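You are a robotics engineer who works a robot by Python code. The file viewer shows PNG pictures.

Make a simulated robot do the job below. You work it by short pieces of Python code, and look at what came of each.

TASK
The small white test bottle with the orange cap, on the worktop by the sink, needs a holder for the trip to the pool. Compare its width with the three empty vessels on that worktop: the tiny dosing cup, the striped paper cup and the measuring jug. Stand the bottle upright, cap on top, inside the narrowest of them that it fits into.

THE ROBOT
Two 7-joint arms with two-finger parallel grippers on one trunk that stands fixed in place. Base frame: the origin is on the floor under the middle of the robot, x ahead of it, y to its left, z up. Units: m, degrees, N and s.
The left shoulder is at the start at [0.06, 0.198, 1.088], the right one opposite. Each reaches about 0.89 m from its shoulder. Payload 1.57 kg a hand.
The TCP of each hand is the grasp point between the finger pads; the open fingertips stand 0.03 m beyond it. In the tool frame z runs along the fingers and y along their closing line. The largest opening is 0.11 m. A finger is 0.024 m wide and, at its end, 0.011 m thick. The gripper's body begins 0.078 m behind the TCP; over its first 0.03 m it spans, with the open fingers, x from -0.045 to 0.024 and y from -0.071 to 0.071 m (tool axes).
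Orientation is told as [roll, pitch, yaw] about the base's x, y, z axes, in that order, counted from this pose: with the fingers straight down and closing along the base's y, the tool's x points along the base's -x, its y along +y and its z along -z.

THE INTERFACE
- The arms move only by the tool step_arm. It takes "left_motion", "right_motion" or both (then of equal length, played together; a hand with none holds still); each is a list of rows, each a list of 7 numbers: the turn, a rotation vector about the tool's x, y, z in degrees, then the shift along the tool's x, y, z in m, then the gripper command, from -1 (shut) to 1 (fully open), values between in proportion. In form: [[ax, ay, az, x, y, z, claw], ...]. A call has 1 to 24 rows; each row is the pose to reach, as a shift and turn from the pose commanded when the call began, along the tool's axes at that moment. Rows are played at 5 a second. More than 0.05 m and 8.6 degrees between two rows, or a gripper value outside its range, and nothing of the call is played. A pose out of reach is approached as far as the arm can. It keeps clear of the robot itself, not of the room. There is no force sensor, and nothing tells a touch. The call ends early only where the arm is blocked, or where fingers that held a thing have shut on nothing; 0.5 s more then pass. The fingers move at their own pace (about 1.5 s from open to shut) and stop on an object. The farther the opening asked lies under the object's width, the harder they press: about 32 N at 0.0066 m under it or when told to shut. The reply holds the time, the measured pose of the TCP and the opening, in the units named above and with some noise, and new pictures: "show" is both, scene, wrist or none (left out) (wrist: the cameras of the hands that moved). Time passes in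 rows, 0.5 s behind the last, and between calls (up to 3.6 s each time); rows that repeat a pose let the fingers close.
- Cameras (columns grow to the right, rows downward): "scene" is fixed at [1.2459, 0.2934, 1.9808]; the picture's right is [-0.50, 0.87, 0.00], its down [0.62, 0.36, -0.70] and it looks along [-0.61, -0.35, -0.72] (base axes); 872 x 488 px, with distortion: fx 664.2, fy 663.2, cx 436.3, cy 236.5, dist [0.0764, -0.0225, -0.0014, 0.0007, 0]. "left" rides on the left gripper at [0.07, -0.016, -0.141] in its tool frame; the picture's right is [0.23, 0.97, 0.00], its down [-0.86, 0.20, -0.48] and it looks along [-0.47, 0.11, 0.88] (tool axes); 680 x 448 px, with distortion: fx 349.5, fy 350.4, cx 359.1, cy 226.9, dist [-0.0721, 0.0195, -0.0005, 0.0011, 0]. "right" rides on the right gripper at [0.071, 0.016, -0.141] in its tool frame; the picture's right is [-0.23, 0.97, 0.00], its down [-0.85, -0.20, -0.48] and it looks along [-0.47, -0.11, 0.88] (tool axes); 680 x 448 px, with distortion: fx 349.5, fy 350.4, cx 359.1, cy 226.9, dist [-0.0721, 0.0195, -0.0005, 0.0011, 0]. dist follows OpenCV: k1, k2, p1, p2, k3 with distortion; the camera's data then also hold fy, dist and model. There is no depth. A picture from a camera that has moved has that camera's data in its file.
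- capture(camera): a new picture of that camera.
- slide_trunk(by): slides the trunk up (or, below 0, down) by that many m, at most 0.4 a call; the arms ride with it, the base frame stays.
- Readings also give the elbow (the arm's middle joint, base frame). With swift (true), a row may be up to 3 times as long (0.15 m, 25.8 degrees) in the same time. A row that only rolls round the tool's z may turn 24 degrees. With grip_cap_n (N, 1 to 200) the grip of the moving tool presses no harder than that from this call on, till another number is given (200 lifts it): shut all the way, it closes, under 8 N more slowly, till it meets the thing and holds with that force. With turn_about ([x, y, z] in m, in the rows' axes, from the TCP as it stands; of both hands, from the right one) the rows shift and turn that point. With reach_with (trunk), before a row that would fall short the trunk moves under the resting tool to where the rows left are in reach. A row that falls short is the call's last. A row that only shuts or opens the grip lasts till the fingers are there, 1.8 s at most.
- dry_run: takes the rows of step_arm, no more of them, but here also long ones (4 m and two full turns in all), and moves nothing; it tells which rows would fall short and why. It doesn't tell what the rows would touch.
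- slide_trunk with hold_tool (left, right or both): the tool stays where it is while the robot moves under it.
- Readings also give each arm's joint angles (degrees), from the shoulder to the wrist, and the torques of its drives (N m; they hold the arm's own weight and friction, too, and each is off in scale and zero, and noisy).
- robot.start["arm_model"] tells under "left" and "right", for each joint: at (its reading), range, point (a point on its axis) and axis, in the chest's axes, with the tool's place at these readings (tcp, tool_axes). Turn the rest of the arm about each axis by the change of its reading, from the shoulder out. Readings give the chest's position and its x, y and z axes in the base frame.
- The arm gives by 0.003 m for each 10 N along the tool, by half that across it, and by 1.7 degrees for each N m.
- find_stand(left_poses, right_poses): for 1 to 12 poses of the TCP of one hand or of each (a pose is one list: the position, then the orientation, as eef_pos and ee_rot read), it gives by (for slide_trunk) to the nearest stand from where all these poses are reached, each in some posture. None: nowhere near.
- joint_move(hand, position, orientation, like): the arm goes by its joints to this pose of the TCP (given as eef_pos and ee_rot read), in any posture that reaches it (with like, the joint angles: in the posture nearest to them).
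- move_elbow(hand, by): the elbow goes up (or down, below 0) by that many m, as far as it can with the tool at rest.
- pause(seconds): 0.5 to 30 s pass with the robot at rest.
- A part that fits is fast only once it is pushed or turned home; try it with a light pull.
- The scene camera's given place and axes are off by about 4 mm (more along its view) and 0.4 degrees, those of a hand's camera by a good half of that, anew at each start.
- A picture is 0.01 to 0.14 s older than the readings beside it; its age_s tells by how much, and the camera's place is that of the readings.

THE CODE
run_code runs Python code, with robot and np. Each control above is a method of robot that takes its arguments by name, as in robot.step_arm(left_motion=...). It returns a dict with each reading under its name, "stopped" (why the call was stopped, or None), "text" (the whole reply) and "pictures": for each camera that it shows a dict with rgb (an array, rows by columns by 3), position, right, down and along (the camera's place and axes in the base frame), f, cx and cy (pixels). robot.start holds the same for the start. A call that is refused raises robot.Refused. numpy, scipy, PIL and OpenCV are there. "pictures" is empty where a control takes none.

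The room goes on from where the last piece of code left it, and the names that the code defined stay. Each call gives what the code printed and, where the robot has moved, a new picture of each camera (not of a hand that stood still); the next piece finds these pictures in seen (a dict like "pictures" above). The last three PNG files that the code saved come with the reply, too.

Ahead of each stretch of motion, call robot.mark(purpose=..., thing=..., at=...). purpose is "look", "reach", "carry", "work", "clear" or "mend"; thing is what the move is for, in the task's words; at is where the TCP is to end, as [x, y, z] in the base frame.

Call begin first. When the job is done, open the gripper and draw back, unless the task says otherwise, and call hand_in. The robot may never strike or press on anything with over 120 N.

Request:
begin()

```text
The code runs in /workdir/runs/start0.
time: 0.0
left_eef_pos: [0.5494, 0.1973, 1.0851]
left_ee_rot: [0.1, 0.0, 0.0]
left_opening: 0.1101
left_joint angles: [-34.6, 28.0, -35.8, 78.5, -4.2, 78.9, 2.8]
left_joint torques: [-5.54, -11.2, 0.09, -6.97, 0.03, -0.06, 0.04]
left_elbow: [0.213, 0.2144, 1.3597]
right_eef_pos: [0.2081, -0.5702, 1.0847]
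right_ee_rot: [0.0, 0.1, 0.0]
right_opening: 0.11
right_joint angles: [77.3, -12.6, 13.3, 100.8, -6.1, 73.4, -63.0]
right_joint torques: [-1.1, -10.36, -0.2, -5.69, 0.02, 0.05, -0.06]
right_elbow: [0.0633, -0.2748, 1.3901]
trunk travel left (down, up): [-0.536, 0.054]
chest position: [0.0015, -0.0004, 1.0884]
chest axes: [[1.0, 0.0, -0.0011], [0.0, 1.0, 0.0007], [0.0011, -0.0007, 1.0]]
at 0 s; pictures: scene, right, left
```

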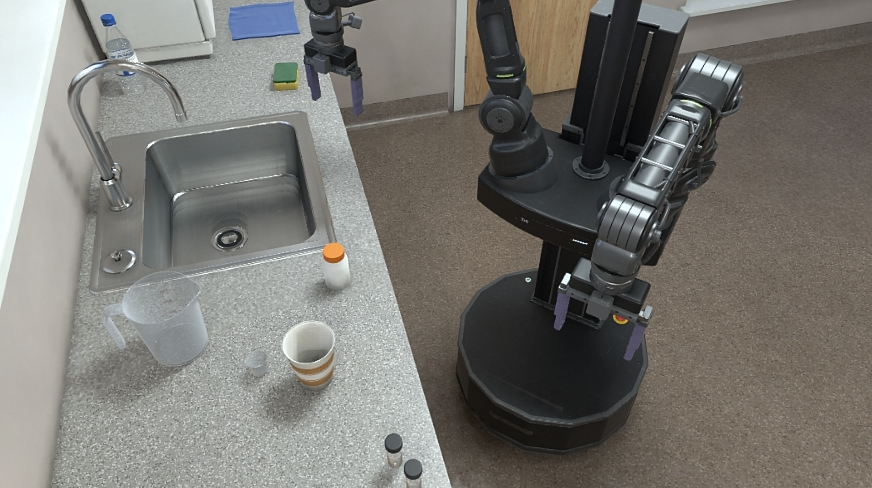

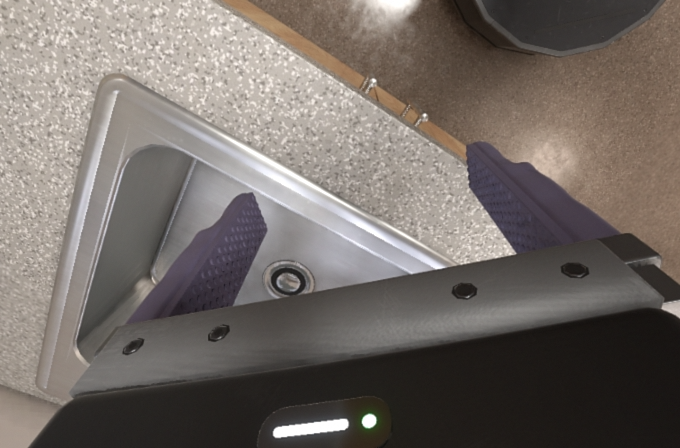

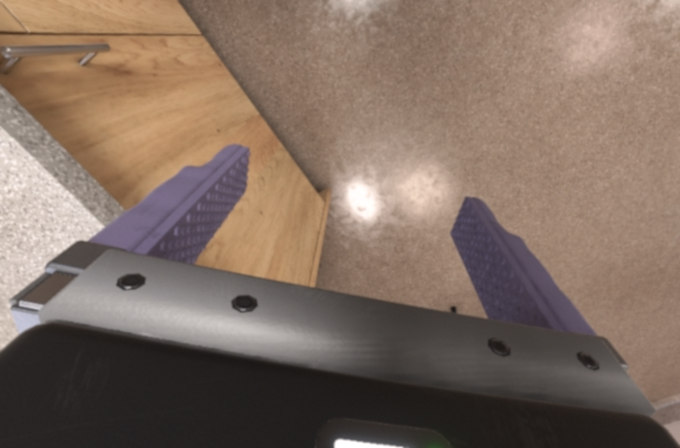

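```python
import cv2
from PIL import Image
s=robot.start
print(s.keys())
for k,v in s['pictures'].items():
    print(k,{a:b for a,b in v.items() if a!='rgb'})
print(s['arm_model'])
ims=[robot.capture(camera='scene')['pictures']['scene'] for i in range(6)]
sc=ims[0]
avg=np.mean([i['rgb'].astype(float) for i in ims],0)
def crop(img,x0,y0,x1,y1,k,name):
    im=Image.fromarray(np.clip(img,0,255).astype(np.uint8)).crop((x0,y0,x1,y1)).resize(((x1-x0)*k,(y1-y0)*k),Image.BICUBIC)
    im.save(name)
crop(avg,80,220,440,488,4,'a.png')
crop(avg,230,230,370,400,8,'b.png')
```

```text
dict_keys(['stopped', 'text', 'time', 'left_eef_pos', 'left_ee_rot', 'left_opening', 'left_joint angles', 'left_joint torques', 'left_elbow', 'right_eef_pos', 'right_ee_rot', 'right_opening', 'right_joint angles', 'right_joint torques', 'right_elbow', 'trunk travel left (down, up)', 'chest position', 'chest axes', 'pictures', 'arm_model'])
scene {'position': array([1.2459, 0.2934, 1.9808]), 'right': array([-0.4977,  0.8673,  0.    ]), 'down': array([ 0.621 ,  0.3564, -0.6981]), 'along': array([-0.6055, -0.3474, -0.716 ]), 'f': 664.2, 'cx': 436.3, 'cy': 236.5, 'fy': 663.2, 'dist': array([ 0.0764, -0.0225, -0.0014,  0.0007,  0.    ]), 'model': 'radial', 'age_s': 0.036}
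right {'position': array([ 0.1383, -0.5529,  1.2245]), 'right': array([ 0.2272,  0.9738, -0.0016]), 'down': array([ 0.8561, -0.1989,  0.4769]), 'along': array([ 0.4641, -0.1098, -0.879 ]), 'f': 349.5, 'cx': 359.1, 'cy': 226.9, 'fy': 350.4, 'dist': array([-0.0721,  0.0195, -0.0005,  0.0011,  0.    ]), 'model': 'radial', 'age_s': 0.038}
left {'position': array([0.4789, 0.1807, 1.2257]), 'right': array([-2.275e-01,  9.737e-01, -4.000e-04]), 'down': array([0.8546, 0.2   , 0.4793]), 'along': array([ 0.4669,  0.1088, -0.8777]), 'f': 349.5, 'cx': 359.1, 'cy': 226.9, 'fy': 350.4, 'dist': array([-0.0721,  0.0195, -0.0005,  0.0011,  0.    ]), 'model': 'radial', 'age_s': 0.033}
{'left': {'at': [-34.61, 27.99, -35.81, 78.48, -4.19, 78.89, 2.84], 'range': [[-129.0, 129.0], [-84.0, 118.0], [-147.0, 147.0], [2.0, 147.0], [-164.0, 164.0], [-81.0, 81.0], [-172.0, 172.0]], 'point': [[0.059, 0.1441, -0.1504], [0.0588, 0.1992, 0.0002], [0.0944, 0.2041, 0.0853], [0.2107, 0.2134, 0.2701], [0.3228, 0.2105, 0.2851], [0.5462, 0.1994, 0.2417], [0.5463, 0.1993, 0.1717]], 'axis': [[-0.001, 0.3436, 0.9391], [0.5683, 0.7729, -0.2821], [-0.3853, -0.053, -0.9213], [0.0355, 0.9968, -0.0722], [-0.9805, 0.0487, 0.1904], [0.0495, 0.9988, -0.0005], [-0.0023, 0.0006, 1.0]], 'slides': [False, False, False, False, False, False, False], 'tcp': [0.5467, 0.1992, -0.0013], 'tool_axes': [[-1.0, 0.0, -0.0023], [0.0, 1.0, -0.0006], [0.0023, -0.0006, -1.0]]}, 'right': {'at': [77.26, -12.6, 13.31, 100.82, -6.08, 73.45, -62.99], 'range': [[-129.0, 129.0], [-84.0, 118.0], [-147.0, 147.0], [2.0, 147.0], [-164.0, 164.0], [-81.0, 81.0], [-172.0, 172.0]], 'point': [[0.059, -0.1428, -0.1502], [0.0588, -0.1976, 0.0004], [0.0542, -0.21, 0.0919], [0.0593, -0.2712, 0.3017], [0.1072, -0.3736, 0.3057], [0.2064, -0.5682, 0.241], [0.2065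, -0.5683, 0.171]], 'axis': [[0.001, 0.3422, -0.9396], [0.9753, 0.2072, 0.0766], [-0.0492, -0.1341, 0.9898], [0.8995, 0.4248, 0.1023], [0.4356, -0.8542, -0.2838], [0.8909, 0.4541, 0.0007], [0.0012, -0.0007, -1.0]], 'slides': [False, False, False, False, False, False, False], 'tcp': [0.2067, -0.5684, -0.002], 'tool_axes': [[-1.0, 0.0, -0.0012], [0.0, 1.0, -0.0007], [0.0012, -0.0007, -1.0]]}}
at 0 s; pictures: a.png, b.png
```

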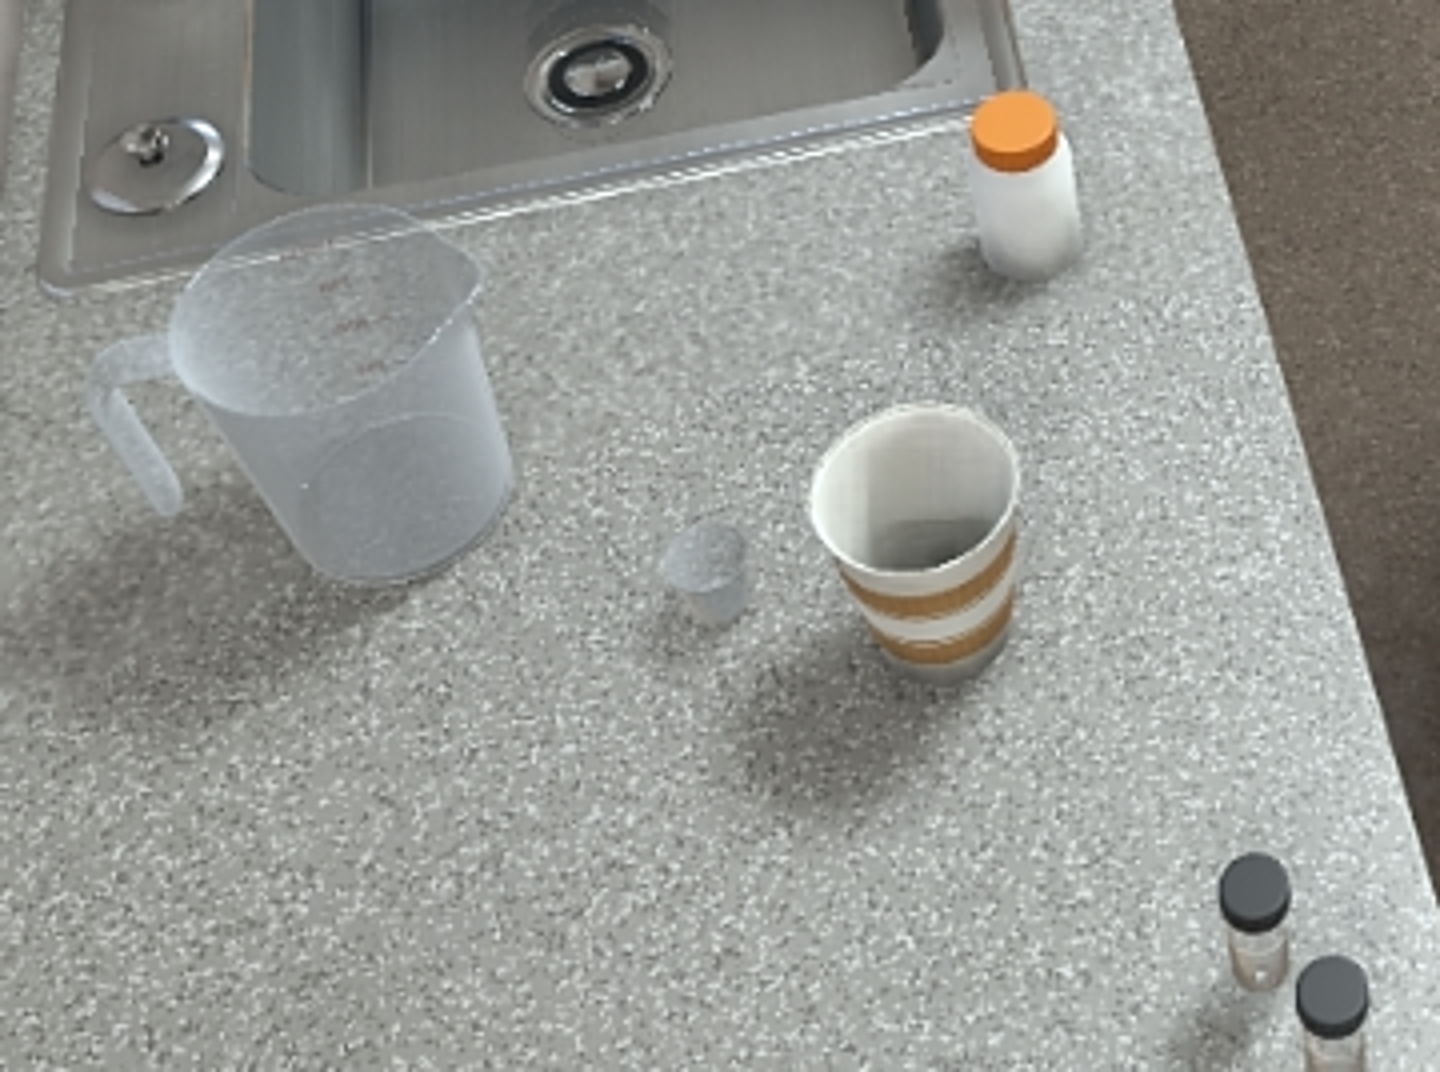

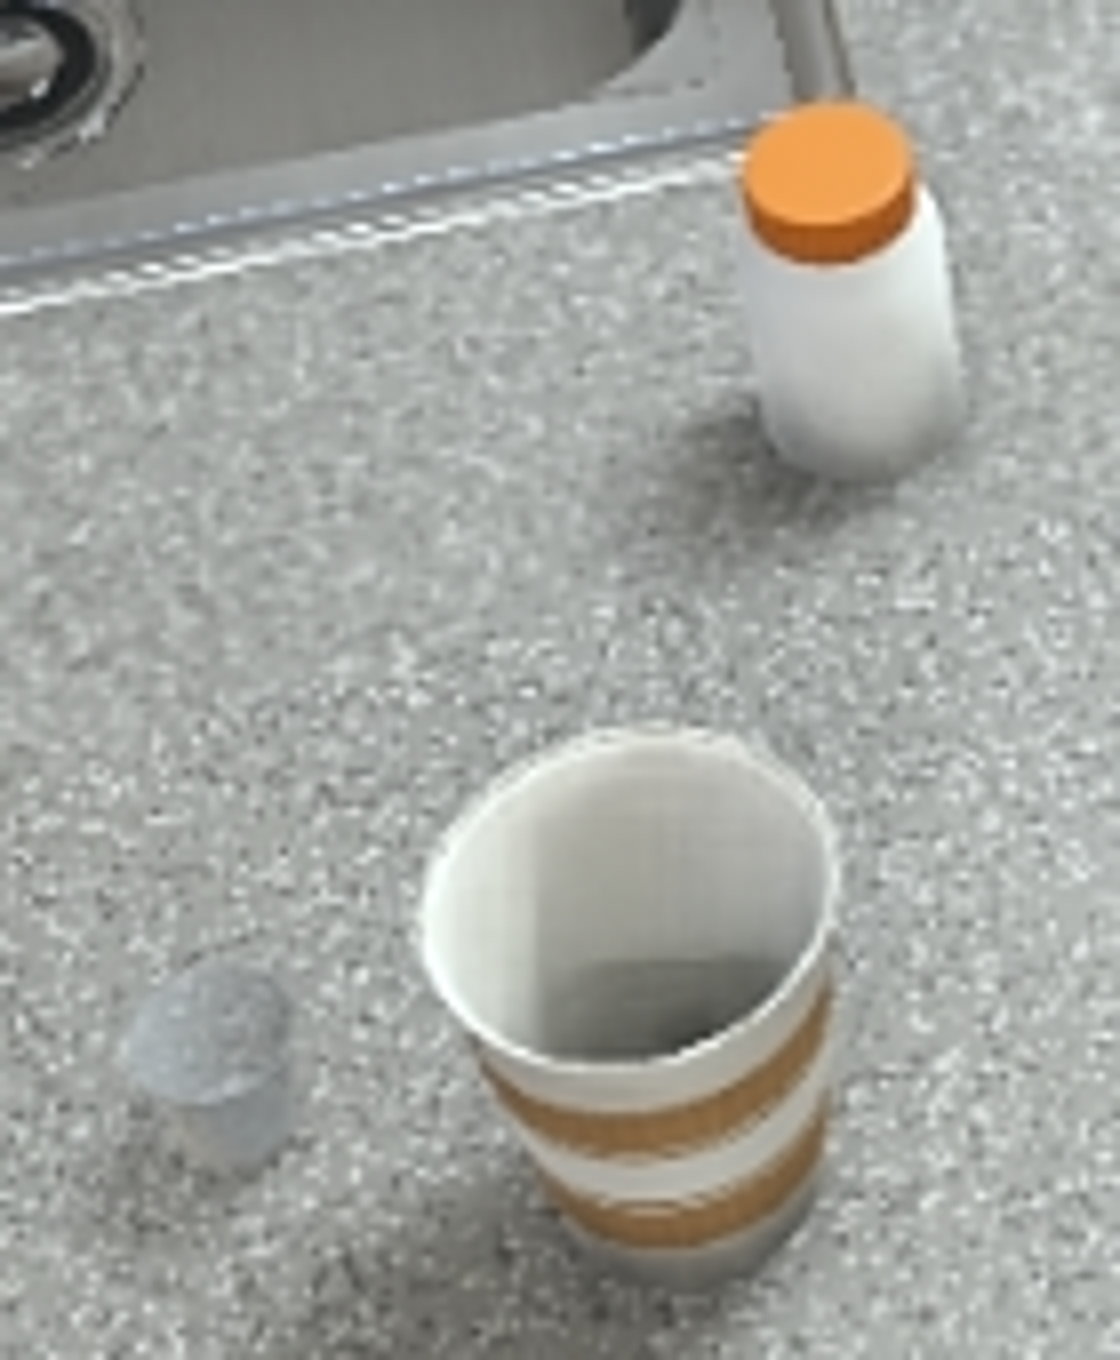

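```python
def K(c): return np.array([[c['f'],0,c['cx']],[0,c['fy'],c['cy']],[0,0,1.]])
def RM(c): return np.array([c['right'],c['down'],c['along']]).T
def ray(c,u,v):
    p=cv2.undistortPoints(np.array([[[u,v]]],float),K(c),np.array(c['dist'],float))[0,0]
    d=RM(c)@np.array([p[0],p[1],1]); return d/np.linalg.norm(d)
def onz(c,u,v,z):
    d=ray(c,u,v); p=np.array(c['position']); return p+d*(z-p[2])/d[2]
def proj(c,P):
    P=np.atleast_2d(np.array(P,float)); q=np.linalg.solve(RM(c),(P-c['position']).T).T
    return cv2.projectPoints(q,np.zeros(3),np.zeros(3),K(c),np.array(c['dist'],float))[0][:,0]
def tri(obs):
    A=np.zeros((3,3));b=np.zeros(3)
    for c,u,v in obs:
        d=ray(c,u,v);M=np.eye(3)-np.outer(d,d);A+=M;b+=M@c['position']
    P=np.linalg.solve(A,b)
    return P,[np.round(proj(c,P)[0]-[u,v],1) for c,u,v in obs]
R0=s['pictures']['right'];L0=s['pictures']['left']
print('drain',tri([(sc,229.3,238.2),(R0,288,279)]))
print('corner',tri([(sc,304,111),(R0,108,76)]))
for z in [0.85,0.88,0.9,0.92]:
    print(z)
    print(' sc',[onz(sc,*p,z).round(3) for p in [(347,130),(373,220),(439.5,446)]])
    print(' R',[onz(R0,*p,z).round(3) for p in [(216,0),(466,163)]])
    print(' L',[onz(L0,*p,z).round(3) for p in [(0,125),(98,232)]])
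crop(avg,270,60,400,200,7,'a.png')
crop(R0['rgb'],0,0,480,320,3,'b.png')
```

```text
drain (array([ 0.46911647, -0.76200757,  0.74033585]), [array([2.1, 1.1]), array([-2.6,  2.3])])
corner (array([ 0.11288798, -0.76826834,  0.91762616]), [array([1. , 0.6]), array([-3.3,  2. ])])
0.85
 sc [array([ 0.052, -0.681,  0.85 ]), array([ 0.318, -0.417,  0.85 ]), array([0.747, 0.014, 0.85 ])]
 R [array([ 0.073, -0.675,  0.85 ]), array([ 0.284, -0.465,  0.85 ])]
 L [array([ 0.644, -0.194,  0.85 ]), array([ 0.763, -0.098,  0.85 ])]
0.88
 sc [array([ 0.084, -0.655,  0.88 ]), array([ 0.342, -0.398,  0.88 ]), array([0.76 , 0.021, 0.88 ])]
 R [array([ 0.078, -0.665,  0.88 ]), array([ 0.273, -0.472,  0.88 ])]
 L [array([ 0.631, -0.164,  0.88 ]), array([ 0.74 , -0.076,  0.88 ])]
0.9
 sc [array([ 0.105, -0.638,  0.9  ]), array([ 0.359, -0.386,  0.9  ]), array([0.769, 0.026, 0.9  ])]
 R [array([ 0.082, -0.659,  0.9  ]), array([ 0.265, -0.477,  0.9  ])]
 L [array([ 0.622, -0.144,  0.9  ]), array([ 0.725, -0.061,  0.9  ])]
0.92
 sc [array([ 0.126, -0.62 ,  0.92 ]), array([ 0.375, -0.373,  0.92 ]), array([0.778, 0.031, 0.92 ])]
 R [array([ 0.085, -0.652,  0.92 ]), array([ 0.257, -0.481,  0.92 ])]
 L [array([ 0.614, -0.124,  0.92 ]), array([ 0.71 , -0.046,  0.92 ])]
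at 0 s; pictures: a.png, b.png
```

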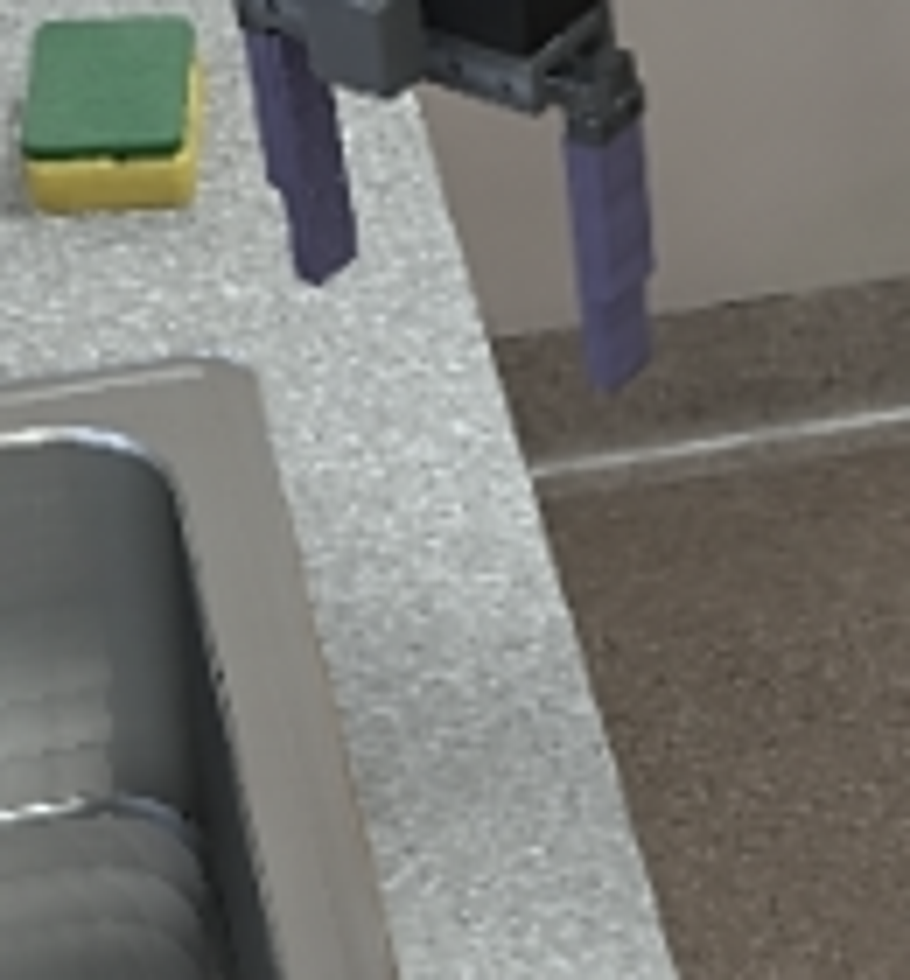

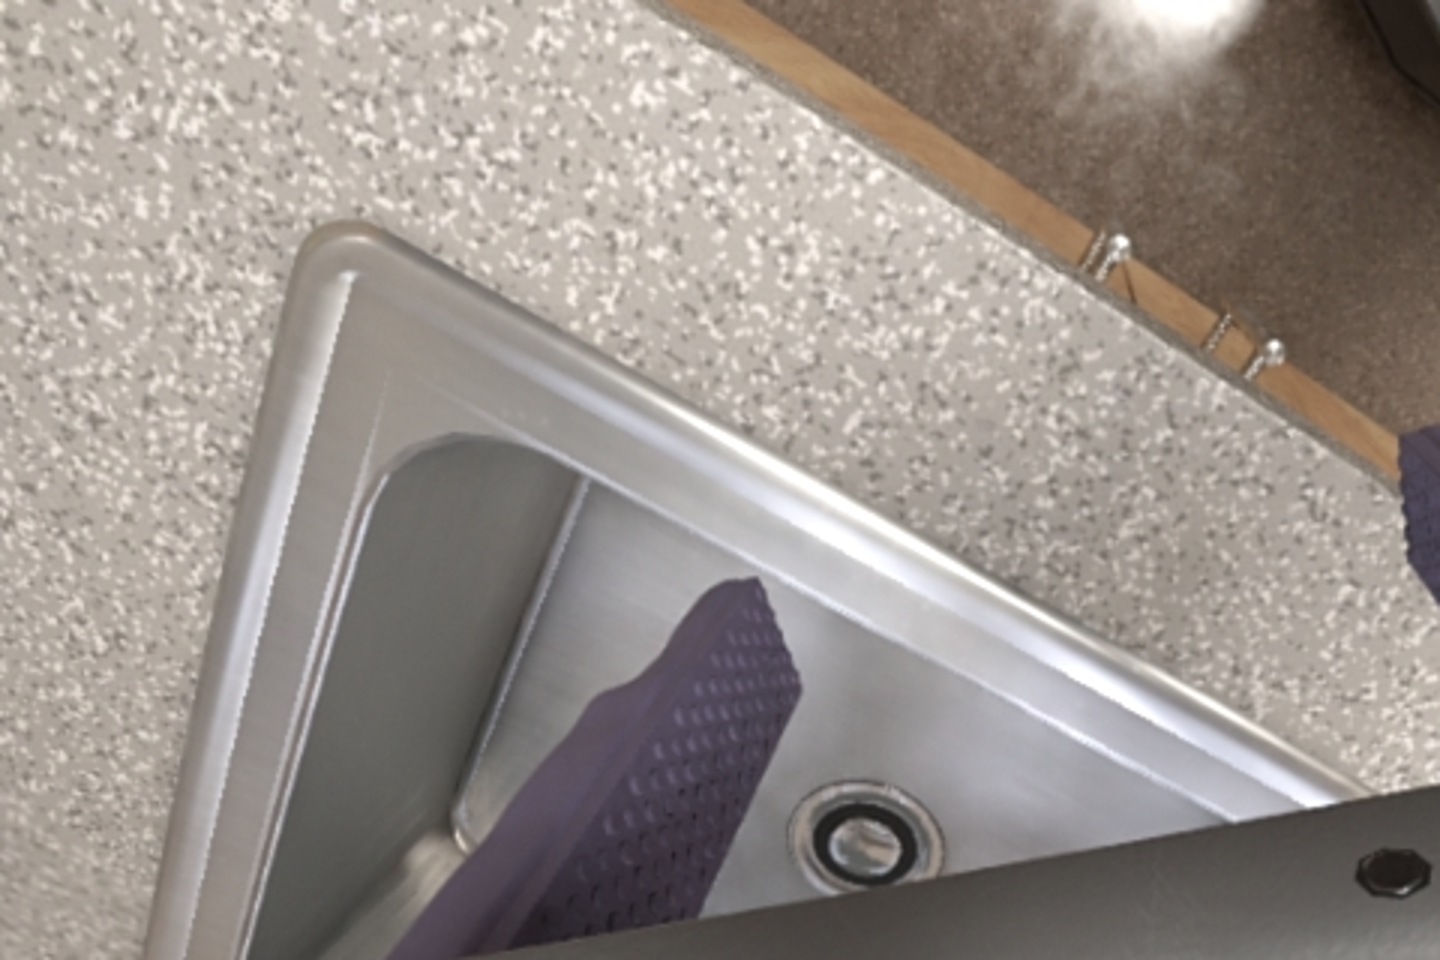

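```python
from scipy.optimize import least_squares
def cp(pts,x0,y0,k): return [(x0+x/k-0.5,y0+y/k-0.5) for x,y in pts]
def cres(c,pts,x,y,z,r): return [np.linalg.norm(onz(c,u,v,z)[:2]-[x,y])-r for u,v in pts]
captop=cp([(742,177),(765,128),(835,100),(895,120),(912,155),(885,203),(820,226),(765,212)],230,230,8)
caplow=cp([(750,225),(780,255),(825,266),(880,248),(910,215)],230,230,8)
botlow=cp([(768,435),(800,470),(850,484),(910,469),(950,435),(963,398)],230,230,8)
rim=cp([(421,925),(445,840),(520,770),(590,735),(660,725),(740,740),(810,800),(838,875),(815,955),(750,1025),(680,1060),(600,1071),(520,1056),(450,1003)],230,230,8)
cuplow=cp([(580,1255),(620,1283),(680,1292),(740,1275),(790,1235),(815,1190)],230,230,8)
dos=cp([(125,1050),(160,990),(230,958),(280,980),(293,1020),(260,1080),(200,1105),(145,1090)],230,230,8)
doslow=cp([(190,1155),(230,1172),(275,1150),(293,1115)],230,230,8)
jug=cp([(168,335),(215,255),(290,213),(360,203),(430,228),(400,370),(330,406),(260,416),(200,395)],80,220,4)
juglow=cp([(305,555),(370,585),(450,563),(505,510),(512,465)],80,220,4)
for z0 in (0.9,0.915,0.93):
    print(z0)
    r=least_squares(lambda p:cres(sc,captop,p[0],p[1],z0+p[2],p[3])+cres(sc,caplow,p[0],p[1],z0+p[4],p[3])+cres(sc,botlow,p[0],p[1],z0+.002,p[5]),[.5,-.4,.08,.02,.06,.022]);print('bottle',r.x.round(4))
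    for n,a,b in(('cup',rim,cuplow),('dos',dos,doslow),('jug',jug,juglow)):
        p0=onz(sc,*np.mean(a,0),z0+.08)
        r=least_squares(lambda p:cres(sc,a,p[0],p[1],z0+p[2],p[3])+cres(sc,b,p[0],p[1],z0,p[4]),[p0[0],p0[1],.08,.04,.03]);print(n,r.x.round(4))
    print('shakers',onz(sc,394.5,461,z0),onz(sc,413,469,z0+.07))
```

```text
0.9
bottle [ 0.5514 -0.3471  0.0971  0.0215  0.0825  0.026 ]
cup [ 0.763  -0.2436  0.1125  0.0454  0.0304]
dos [ 64.9913  97.26     1.0808 116.043  116.812 ]
jug [ 0.8323 -0.5171  0.1467  0.0605  0.0504]
shakers [ 0.83019696 -0.02703497  0.9       ] [0.8537193  0.02603368 0.97      ]
0.915
bottle [110.7393 111.392    1.0658 155.9862   1.0658 156.9022]
cup [ 0.7698 -0.2362  0.111   0.0448  0.03  ]
dos [1.3048 0.3784 1.2047 0.0026 0.862 ]
jug [ 0.838  -0.5059  0.1446  0.0597  0.0497]
shakers [ 0.83596634 -0.02258777  0.915     ] [0.85953916 0.03000132 0.985     ]
0.93
bottle [ 0.5707 -0.3293  0.0944  0.0209  0.0803  0.0253]
cup [ 0.7765 -0.2287  0.1094  0.0441  0.0296]
dos [55.2003 82.3726  1.0508 98.2246 98.9722]
jug [ 0.8438 -0.4947  0.1426  0.0588  0.049 ]
shakers [ 0.84173572 -0.01814058  0.93      ] [0.86535901 0.03396897 1.        ]
at 0 s; pictures: none, as the robot has not moved
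```

```python
z0=.915
r=least_squares(lambda p:cres(sc,captop,p[0],p[1],z0+p[2],p[3])+cres(sc,caplow,p[0],p[1],z0+p[4],p[3])+cres(sc,botlow,p[0],p[1],z0+.002,p[5]),[.56,-.34,.095,.02,.08,.025]);print('bottle',r.x.round(4));B=r.x
p0=onz(sc,*np.mean(dos,0),z0+.04)
r=least_squares(lambda p:cres(sc,dos,p[0],p[1],z0+p[2],p[3])+cres(sc,doslow,p[0],p[1],z0,p[4]),[p0[0],p0[1],.04,.018,.014],bounds=([0,-1,0,0,0],[2,1,.1,.05,.05]));print('dos',r.x.round(4));D=r.x
def circ(x,y,z,r): 
    t=np.linspace(0,2*np.pi,90);return np.c_[x+r*np.cos(t),y+r*np.sin(t),np.full(90,z)]
def overlay(c,img,curves,x0,y0,x1,y1,k,name):
    im=np.array(Image.fromarray(np.clip(img,0,255).astype(np.uint8)).crop((x0,y0,x1,y1)).resize(((x1-x0)*k,(y1-y0)*k),Image.BICUBIC))
    for cv in curves:
        p=(proj(c,cv)+.5-[x0,y0])*k
        cv2.polylines(im,[p.round().astype(np.int32)],False,(255,0,0),1,cv2.LINE_AA)
    Image.fromarray(im).save(name)
overlay(sc,avg,[circ(B[0],B[1],z0+B[2],B[3]),circ(B[0],B[1],z0+B[4],B[3]),circ(B[0],B[1],z0+.002,B[5]),circ(B[0],B[1],z0+.068,B[5]),circ(.7698,-.2362,z0+.111,.0448),circ(.7698,-.2362,z0,.03),circ(D[0],D[1],z0+D[2],D[3]),circ(D[0],D[1],z0,D[4])],230,230,370,400,7,'a.png')
```

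```text
bottle [ 0.5611 -0.3382  0.0958  0.0212  0.0814  0.0257]
dos [ 0.8102 -0.3363  0.0373  0.019   0.0125]
at 0 s; pictures: a.png
```

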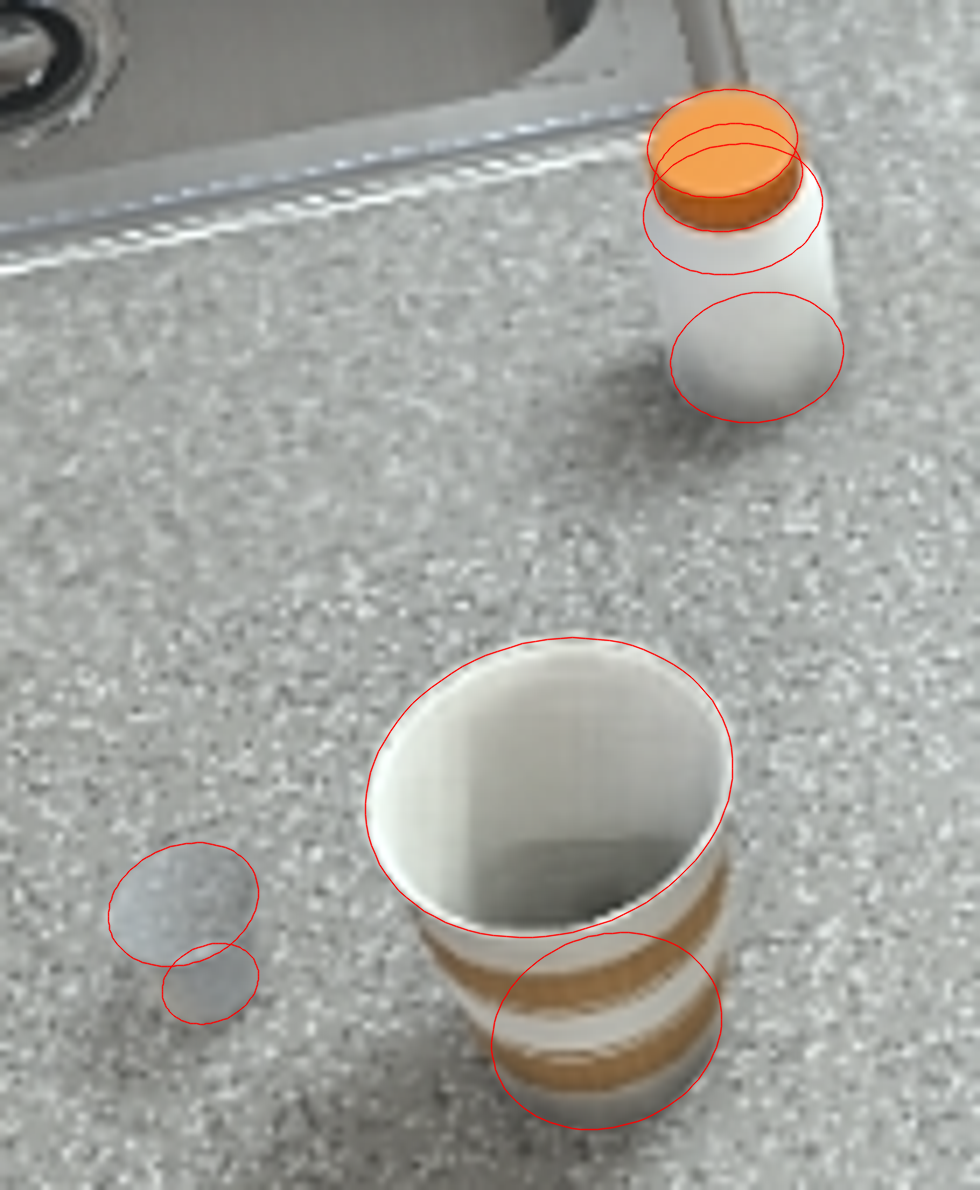

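```python
from scipy.spatial.transform import Rotation as Rot
R00=np.diag([-1.,1,-1])
def Rof(rpy): return Rot.from_euler('xyz',rpy,degrees=True).as_matrix()@R00
def rpyof(R): return Rot.from_matrix(R@R00.T).as_euler('xyz',degrees=True)
C=np.array([.7698,-.2362])
print(Rof([0,-20,0])[:,2])
for th in (10,15,18,20,22,25,28,30,35):
    o=[0,-th,-3];d=Rof(o)[:,2]
    out=[]
    for z in (1.01,1.135):
        p=np.array([C[0],C[1],z])-.025*d
        r=robot.find_stand(right_poses=[list(p)+o]);out.append(r.get('by'))
    print(th,out)
print(r['text'])
crop(avg,540,255,670,375,9,'a.png')
Ra=np.mean([robot.capture(camera='right')['pictures']['right']['rgb'].astype(float) for i in range(4)],0)
crop(Ra*1.5,110,170,290,340,6,'b.png')
crop(Ra*1.5,450,120,640,270,6,'c.png')
```

```text
[ 0.34202014  0.         -0.93969262]
10 [None, None]
15 [None, None]
18 [None, None]
20 [None, None]
22 [None, None]
25 [None, None]
28 [0.0, None]
30 [0.0, None]
35 [0.0, None]
by: None
at 0 s; pictures: scene, a.png, b.png, c.png
```

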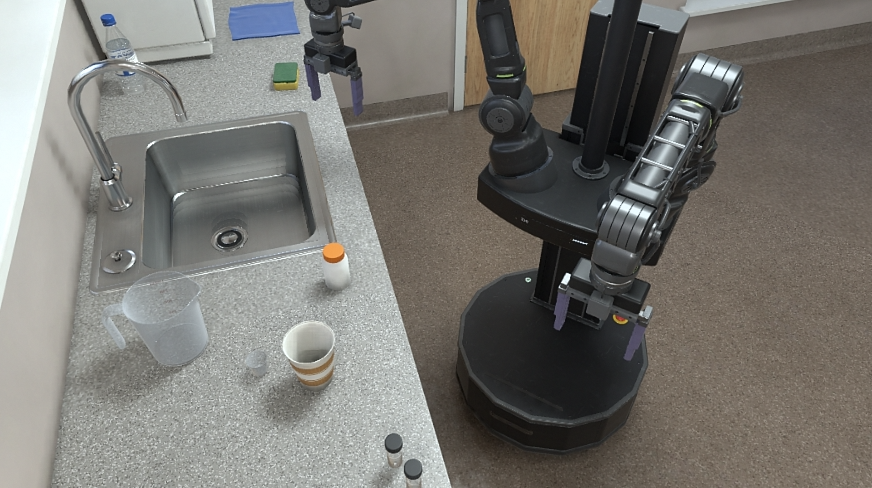

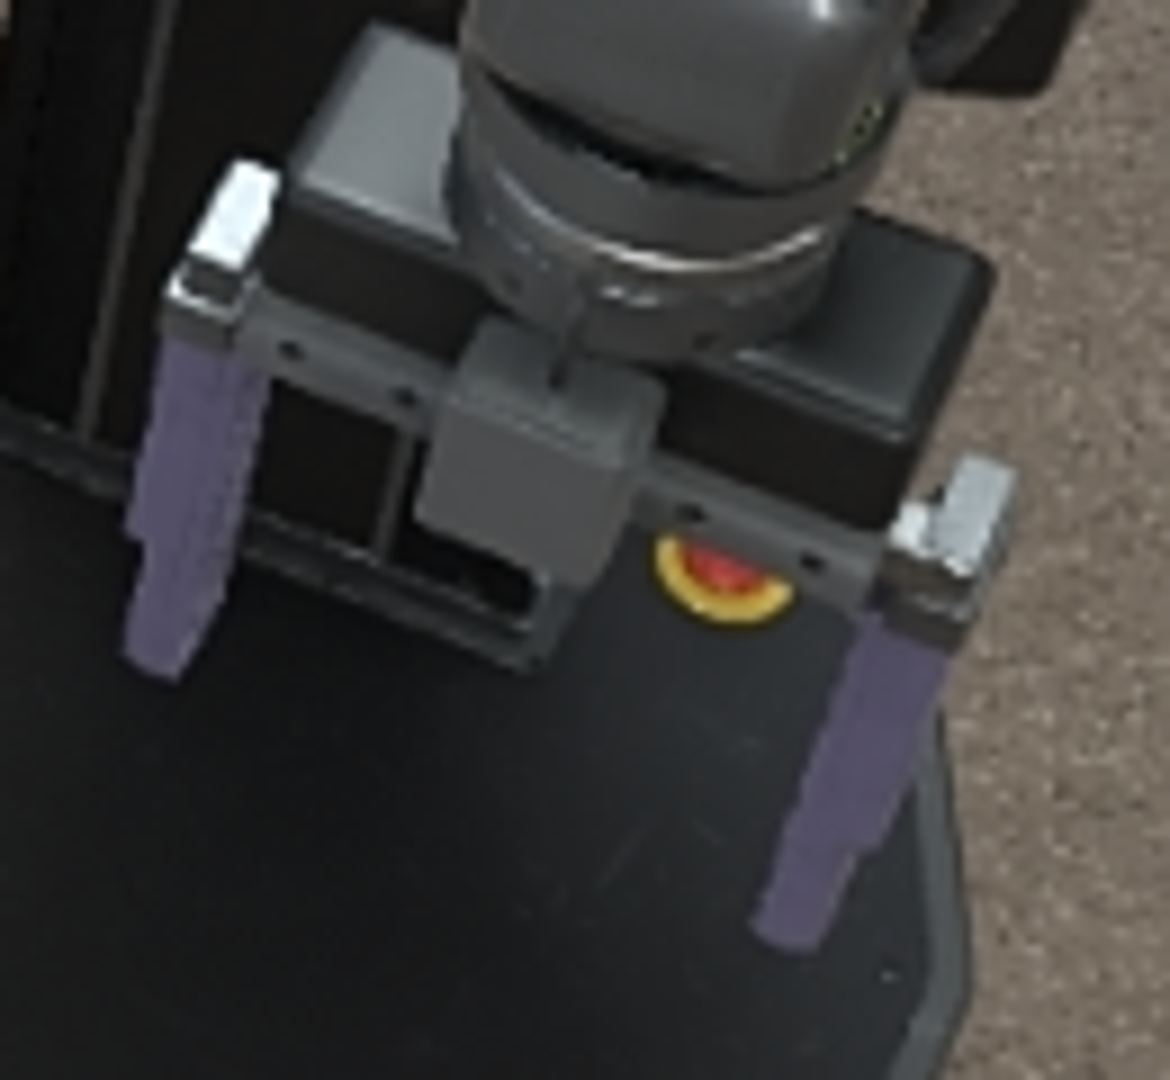

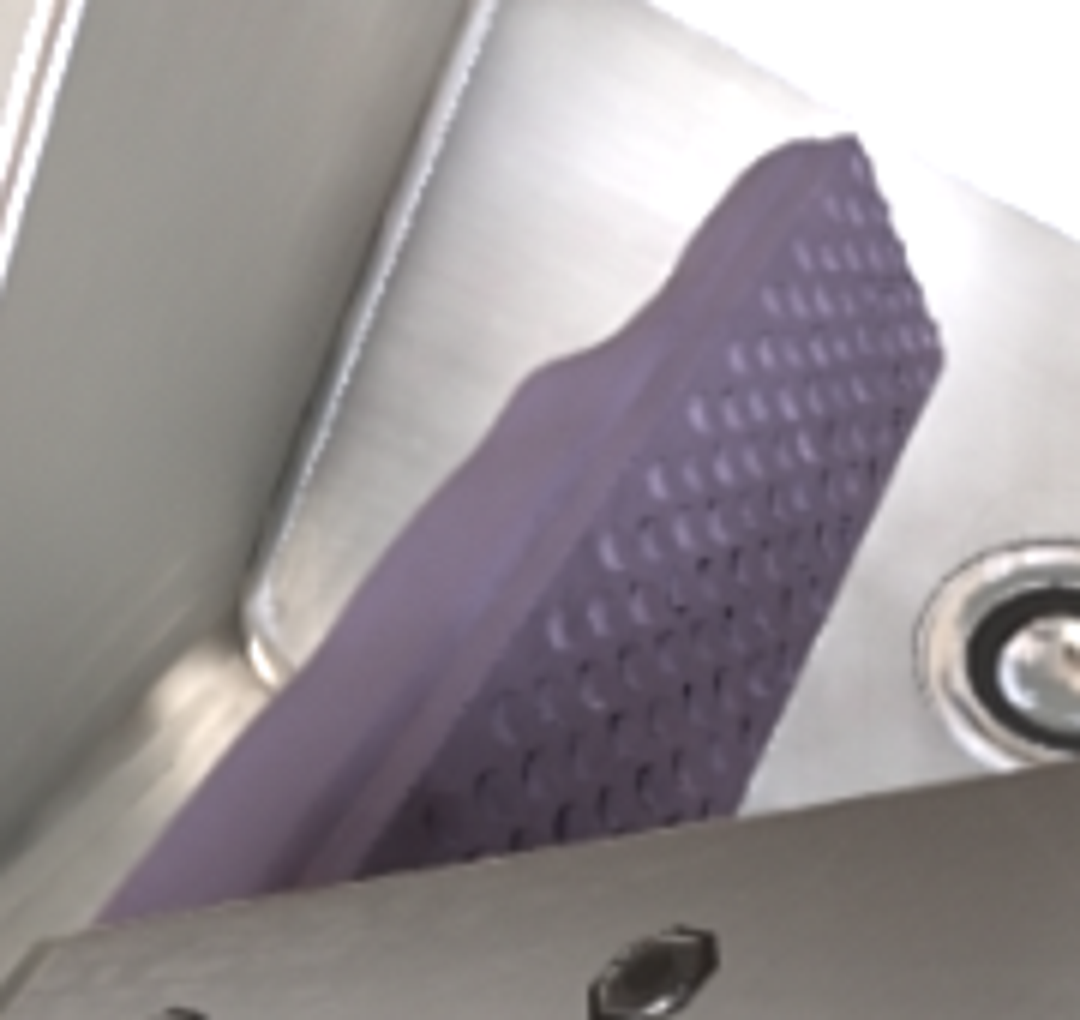

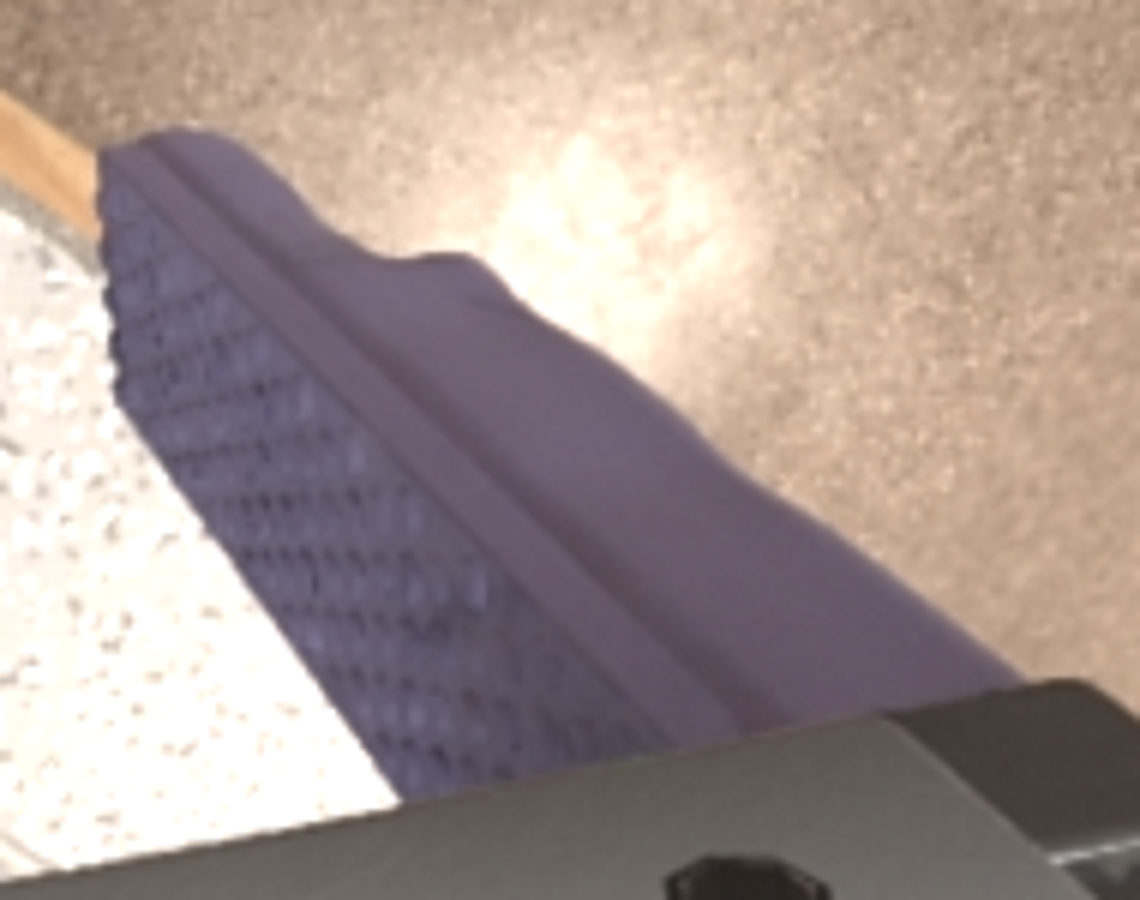

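```python
Pr=np.array(s['right_eef_pos']);Rr=Rof(s['right_ee_rot'])
def toolpt(u,v,x=.012):
    o=Rr.T@(R0['position']-Pr);d=Rr.T@ray(R0,u,v);return o+d*(x-o[0])/d[0]
for p in cp([(100,152),(190,128),(240,148),(320,220),(385,258),(470,255),(520,300),(610,360),(730,460),(830,530),(1020,680),(670,745)],450,120,6): print((toolpt(*p)*1000).round(1))
print()
for p in cp([(857,135),(790,143),(740,180),(680,260),(610,340),(535,372),(470,455),(400,540),(300,670),(100,920),(355,875)],110,170,6): print((toolpt(*p)*1000).round(1))
M=s['arm_model']['right']
def fk(q,chest=np.array([.0015,-.0004,1.0884])):
    T=np.eye(4);pts=[]
    for i in range(7):
        a=np.array(M['axis'][i]);a/=np.linalg.norm(a);p=np.array(M['point'][i])
        pts.append(T[:3,:3]@p+T[:3,3]+chest)
        Ri=Rot.from_rotvec(a*np.radians(q[i]-M['at'][i])).as_matrix()
        Ti=np.eye(4);Ti[:3,:3]=Ri;Ti[:3,3]=p-Ri@p;T=T@Ti
    return T[:3,:3]@M['tcp']+T[:3,3]+chest,T[:3,:3]@np.array(M['tool_axes']).T,np.array(pts)
for e in (2,10,15,20,25,30,35,40,50):
    q=list(M['at']);q[3]=e;_,_,p=fk(q);print(e,np.linalg.norm(p[5]-p[1]).round(4))
def row(P0,R0_,P,R,g): return list(Rot.from_matrix(R0_.T@R).as_rotvec(degrees=True))+list(R0_.T@(np.array(P)-P0))+[g]
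for th in (20,24,28,32):
  for z in (1.01,1.125):
    o=[0,-th,-3];R=Rof(o);p=np.array([C[0],C[1],z-.05])-.025*R[:,2]
    r=robot.dry_run(right_motion=[row(Pr,Rr,[.55,-.34,1.08],R,1),row(Pr,Rr,p,R,1)]);print(th,z,np.linalg.norm(p-.243*R[:,2]-[.06,-.198,1.088]).round(3),r['text'])
```

```text
[12.  58.7 32.8]
[12.  66.7 34. ]
[12.  68.4 26.4]
[12.  68.   7.4]
[12.  69.1 -2. ]
[12.  73.9 -4.5]
[ 12.   73.4 -13.3]
[ 12.   73.9 -24.2]
[ 12.   73.5 -38.7]
[ 12.   73.8 -47.6]
[ 12.   73.7 -62.7]
[ 12.   58.5 -62.3]

[ 12.  -55.7  33.8]
[ 12.  -62.9  35.8]
[ 12.  -65.5  29. ]
[ 12.  -65.4  12.9]
[ 12.  -66.3  -0.5]
[ 12.  -71.4  -3.4]
[ 12.  -71.2 -15.5]
[ 12.  -71.3 -26.2]
[ 12.  -71.  -40.4]
[ 12.  -71.1 -61.7]
[ 12.  -55.9 -61.6]
2 0.6442
10 0.6469
15 0.647
20 0.6458
25 0.6435
30 0.6399
35 0.635
40 0.629
50 0.6134
20 1.01 0.631 every row is in reach
20 1.125 0.664 right hand would fall short: row 2 (row 2: joint 6 at its end (1 is at the shoulder); short by 0.022 m and 0.0 degrees; the last pose is in reach with the trunk moved by 0.05 m; with reach_with the robot looks for a place from which the rows are in reach)
24 1.01 0.613 every row is in reach
24 1.125 0.645 every row is in reach
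28 1.01 0.595 every row is in reach
28 1.125 0.626 every row is in reach
32 1.01 0.577 every row is in reach
32 1.125 0.608 every row is in reach
at 0 s; pictures: scene
```

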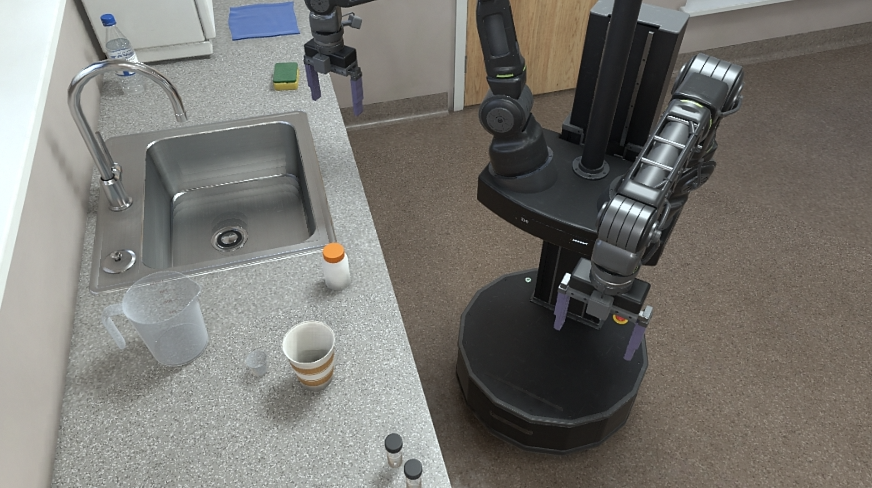

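```python
from scipy.spatial.transform import Slerp
def gof(w): return w/.11*2-1
TH=23;YAW=-3
Rg=Rof([0,-TH,YAW]);dg=Rg[:,2]
top=np.array([B[0],B[1],z0+B[2]])
pre=top+[.004,0,-.009]-.03*dg-.09*dg
print(pre)
robot.mark(purpose='reach',thing='white test bottle with the orange cap',at=[float(x) for x in pre+.09*dg])
r=robot.slide_trunk(by=0.053);print(r['text'])
cur={'P':np.array(r['right_eef_pos']),'R':Rof(r['right_ee_rot']),'g':1.}
def ease(n): 
    t=np.arange(1,n+1)/n;return (1-np.cos(np.pi*t))/2
def seg(P0,Ra,g0,P1,Rb,g1,n):
    sl=Slerp([0,1],Rot.from_matrix([Ra,Rb]))
    return [(P0+(P1-P0)*t,sl(min(t,1)).as_matrix(),g0+(g1-g0)*t) for t in ease(n)]
def rows(path): return [[float(x) for x in row(cur['P'],cur['R'],*p)] for p in path]
def play(path,**kw):
    r=robot.step_arm(right_motion=rows(path),**kw)
    cur.update(P=np.array(path[-1][0]),R=path[-1][1],g=path[-1][2])
    print(r['text']);print('aim',cur['P'].round(4),rpyof(cur['R']).round(1));return r
path=seg(cur['P'],cur['R'],1,pre,Rg,gof(.08),14)
d=robot.dry_run(right_motion=rows(path));print(d['text'])
if 'every row' in d['text']: r=play(path)
```

```text
[ 0.51822905 -0.33575725  1.1122213 ]
time: 1.2
left_eef_pos: [0.5498, 0.198, 1.1379]
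left_ee_rot: [0.2, 0.0, 0.0]
left_opening: 0.1101
left_joint angles: [-34.5, 28.1, -35.7, 78.4, -4.2, 78.9, 2.8]
left_joint torques: [-6.34, -11.48, 0.45, -7.17, -0.02, -0.05, 0.12]
left_elbow: [0.2134, 0.2127, 1.4122]
right_eef_pos: [0.2092, -0.5701, 1.1378]
right_ee_rot: [0.1, 0.1, 0.0]
right_opening: 0.11
right_joint angles: [77.4, -12.5, 13.4, 100.7, -6.1, 73.5, -63.0]
right_joint torques: [-1.56, -10.84, -0.11, -5.92, 0.01, 0.16, -0.07]
right_elbow: [0.058, -0.2772, 1.4409]
trunk travel left (down, up): [-0.589, 0.001]
chest position: [0.0016, -0.0016, 1.1412]
chest axes: [[1.0, 0.0, -0.0012], [0.0, 1.0, 0.0008], [0.0012, -0.0008, 1.0]]
every row is in reach
time: 5.1
left_eef_pos: [0.5497, 0.1983, 1.1384]
left_ee_rot: [0.2, 0.1, 0.0]
left_opening: 0.1101
left_joint angles: [-34.6, 28.0, -35.8, 78.5, -4.3, 78.9, 2.9]
left_joint torques: [-5.76, -10.99, 0.4, -6.65, -0.03, -0.13, 0.11]
left_elbow: [0.2118, 0.2128, 1.412]
right_eef_pos: [0.5175, -0.3358, 1.1108]
right_ee_rot: [0.0, -23.0, -2.9]
right_opening: 0.0801
right_joint angles: [62.4, 0.3, 53.3, 109.7, -22.5, 45.1, 2.1]
right_joint torques: [-3.03, -9.71, 1.51, -5.39, 0.09, -0.74, -0.09]
right_elbow: [0.0962, -0.3142, 1.4279]
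right joints allow a turn about the tool's z of: [170.0, -170.0]
trunk travel left (down, up): [-0.589, 0.001]
chest position: [0.0008, 0.0003, 1.1402]
chest axes: [[1.0, 0.0, -0.0016], [0.0, 1.0, 0.0004], [0.0016, -0.0004, 1.0]]
aim [ 0.5182 -0.3358  1.1122] [ -0. -23.  -3.]
at 5 s; pictures: scene, right, left
```

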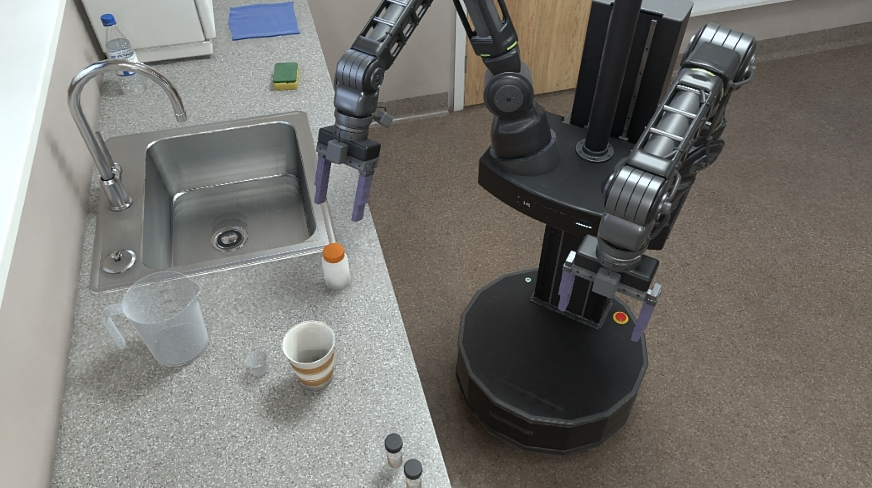

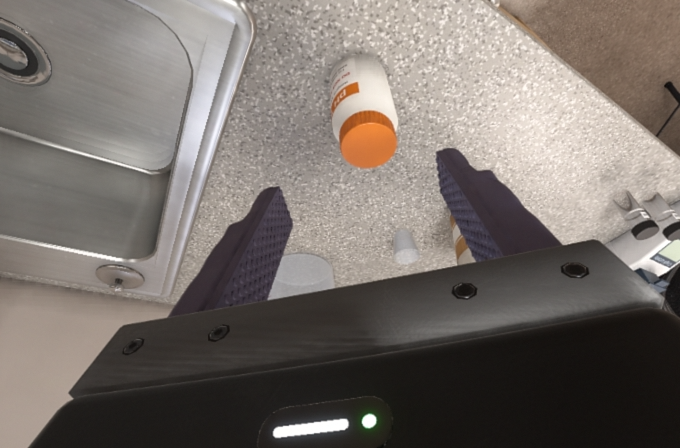

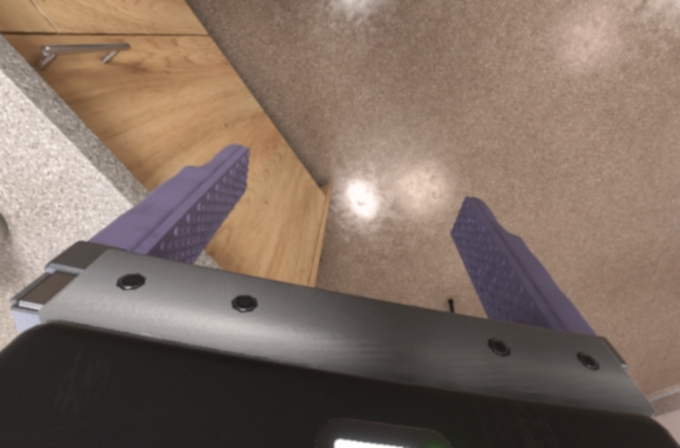

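```python
def grab(cam,n=5):
    ps=[robot.capture(camera=cam)['pictures'][cam] for i in range(n)]
    c=dict(ps[-1]);c['rgb']=np.mean([p['rgb'].astype(float) for p in ps],0)
    for k in('position','right','down','along'): c[k]=np.mean([p[k] for p in ps],0)
    return c
R1=grab('right');S1=grab('scene');rd1=r
mod=[circ(B[0],B[1],z0+B[2],B[3]),circ(B[0],B[1],z0+B[4],B[3]),circ(B[0],B[1],z0+.002,B[5]),circ(.7698,-.2362,z0+.111,.0448),circ(.7698,-.2362,z0,.03),circ(D[0],D[1],z0+D[2],D[3]),circ(D[0],D[1],z0,D[4])]
overlay(R1,R1['rgb'],mod,250,30,520,300,4,'a.png')
crop(R1['rgb'],310,40,420,180,8,'b.png')
crop(S1['rgb'],300,150,390,300,8,'c.png')
```

```text
at 5 s; pictures: a.png, b.png, c.png
```

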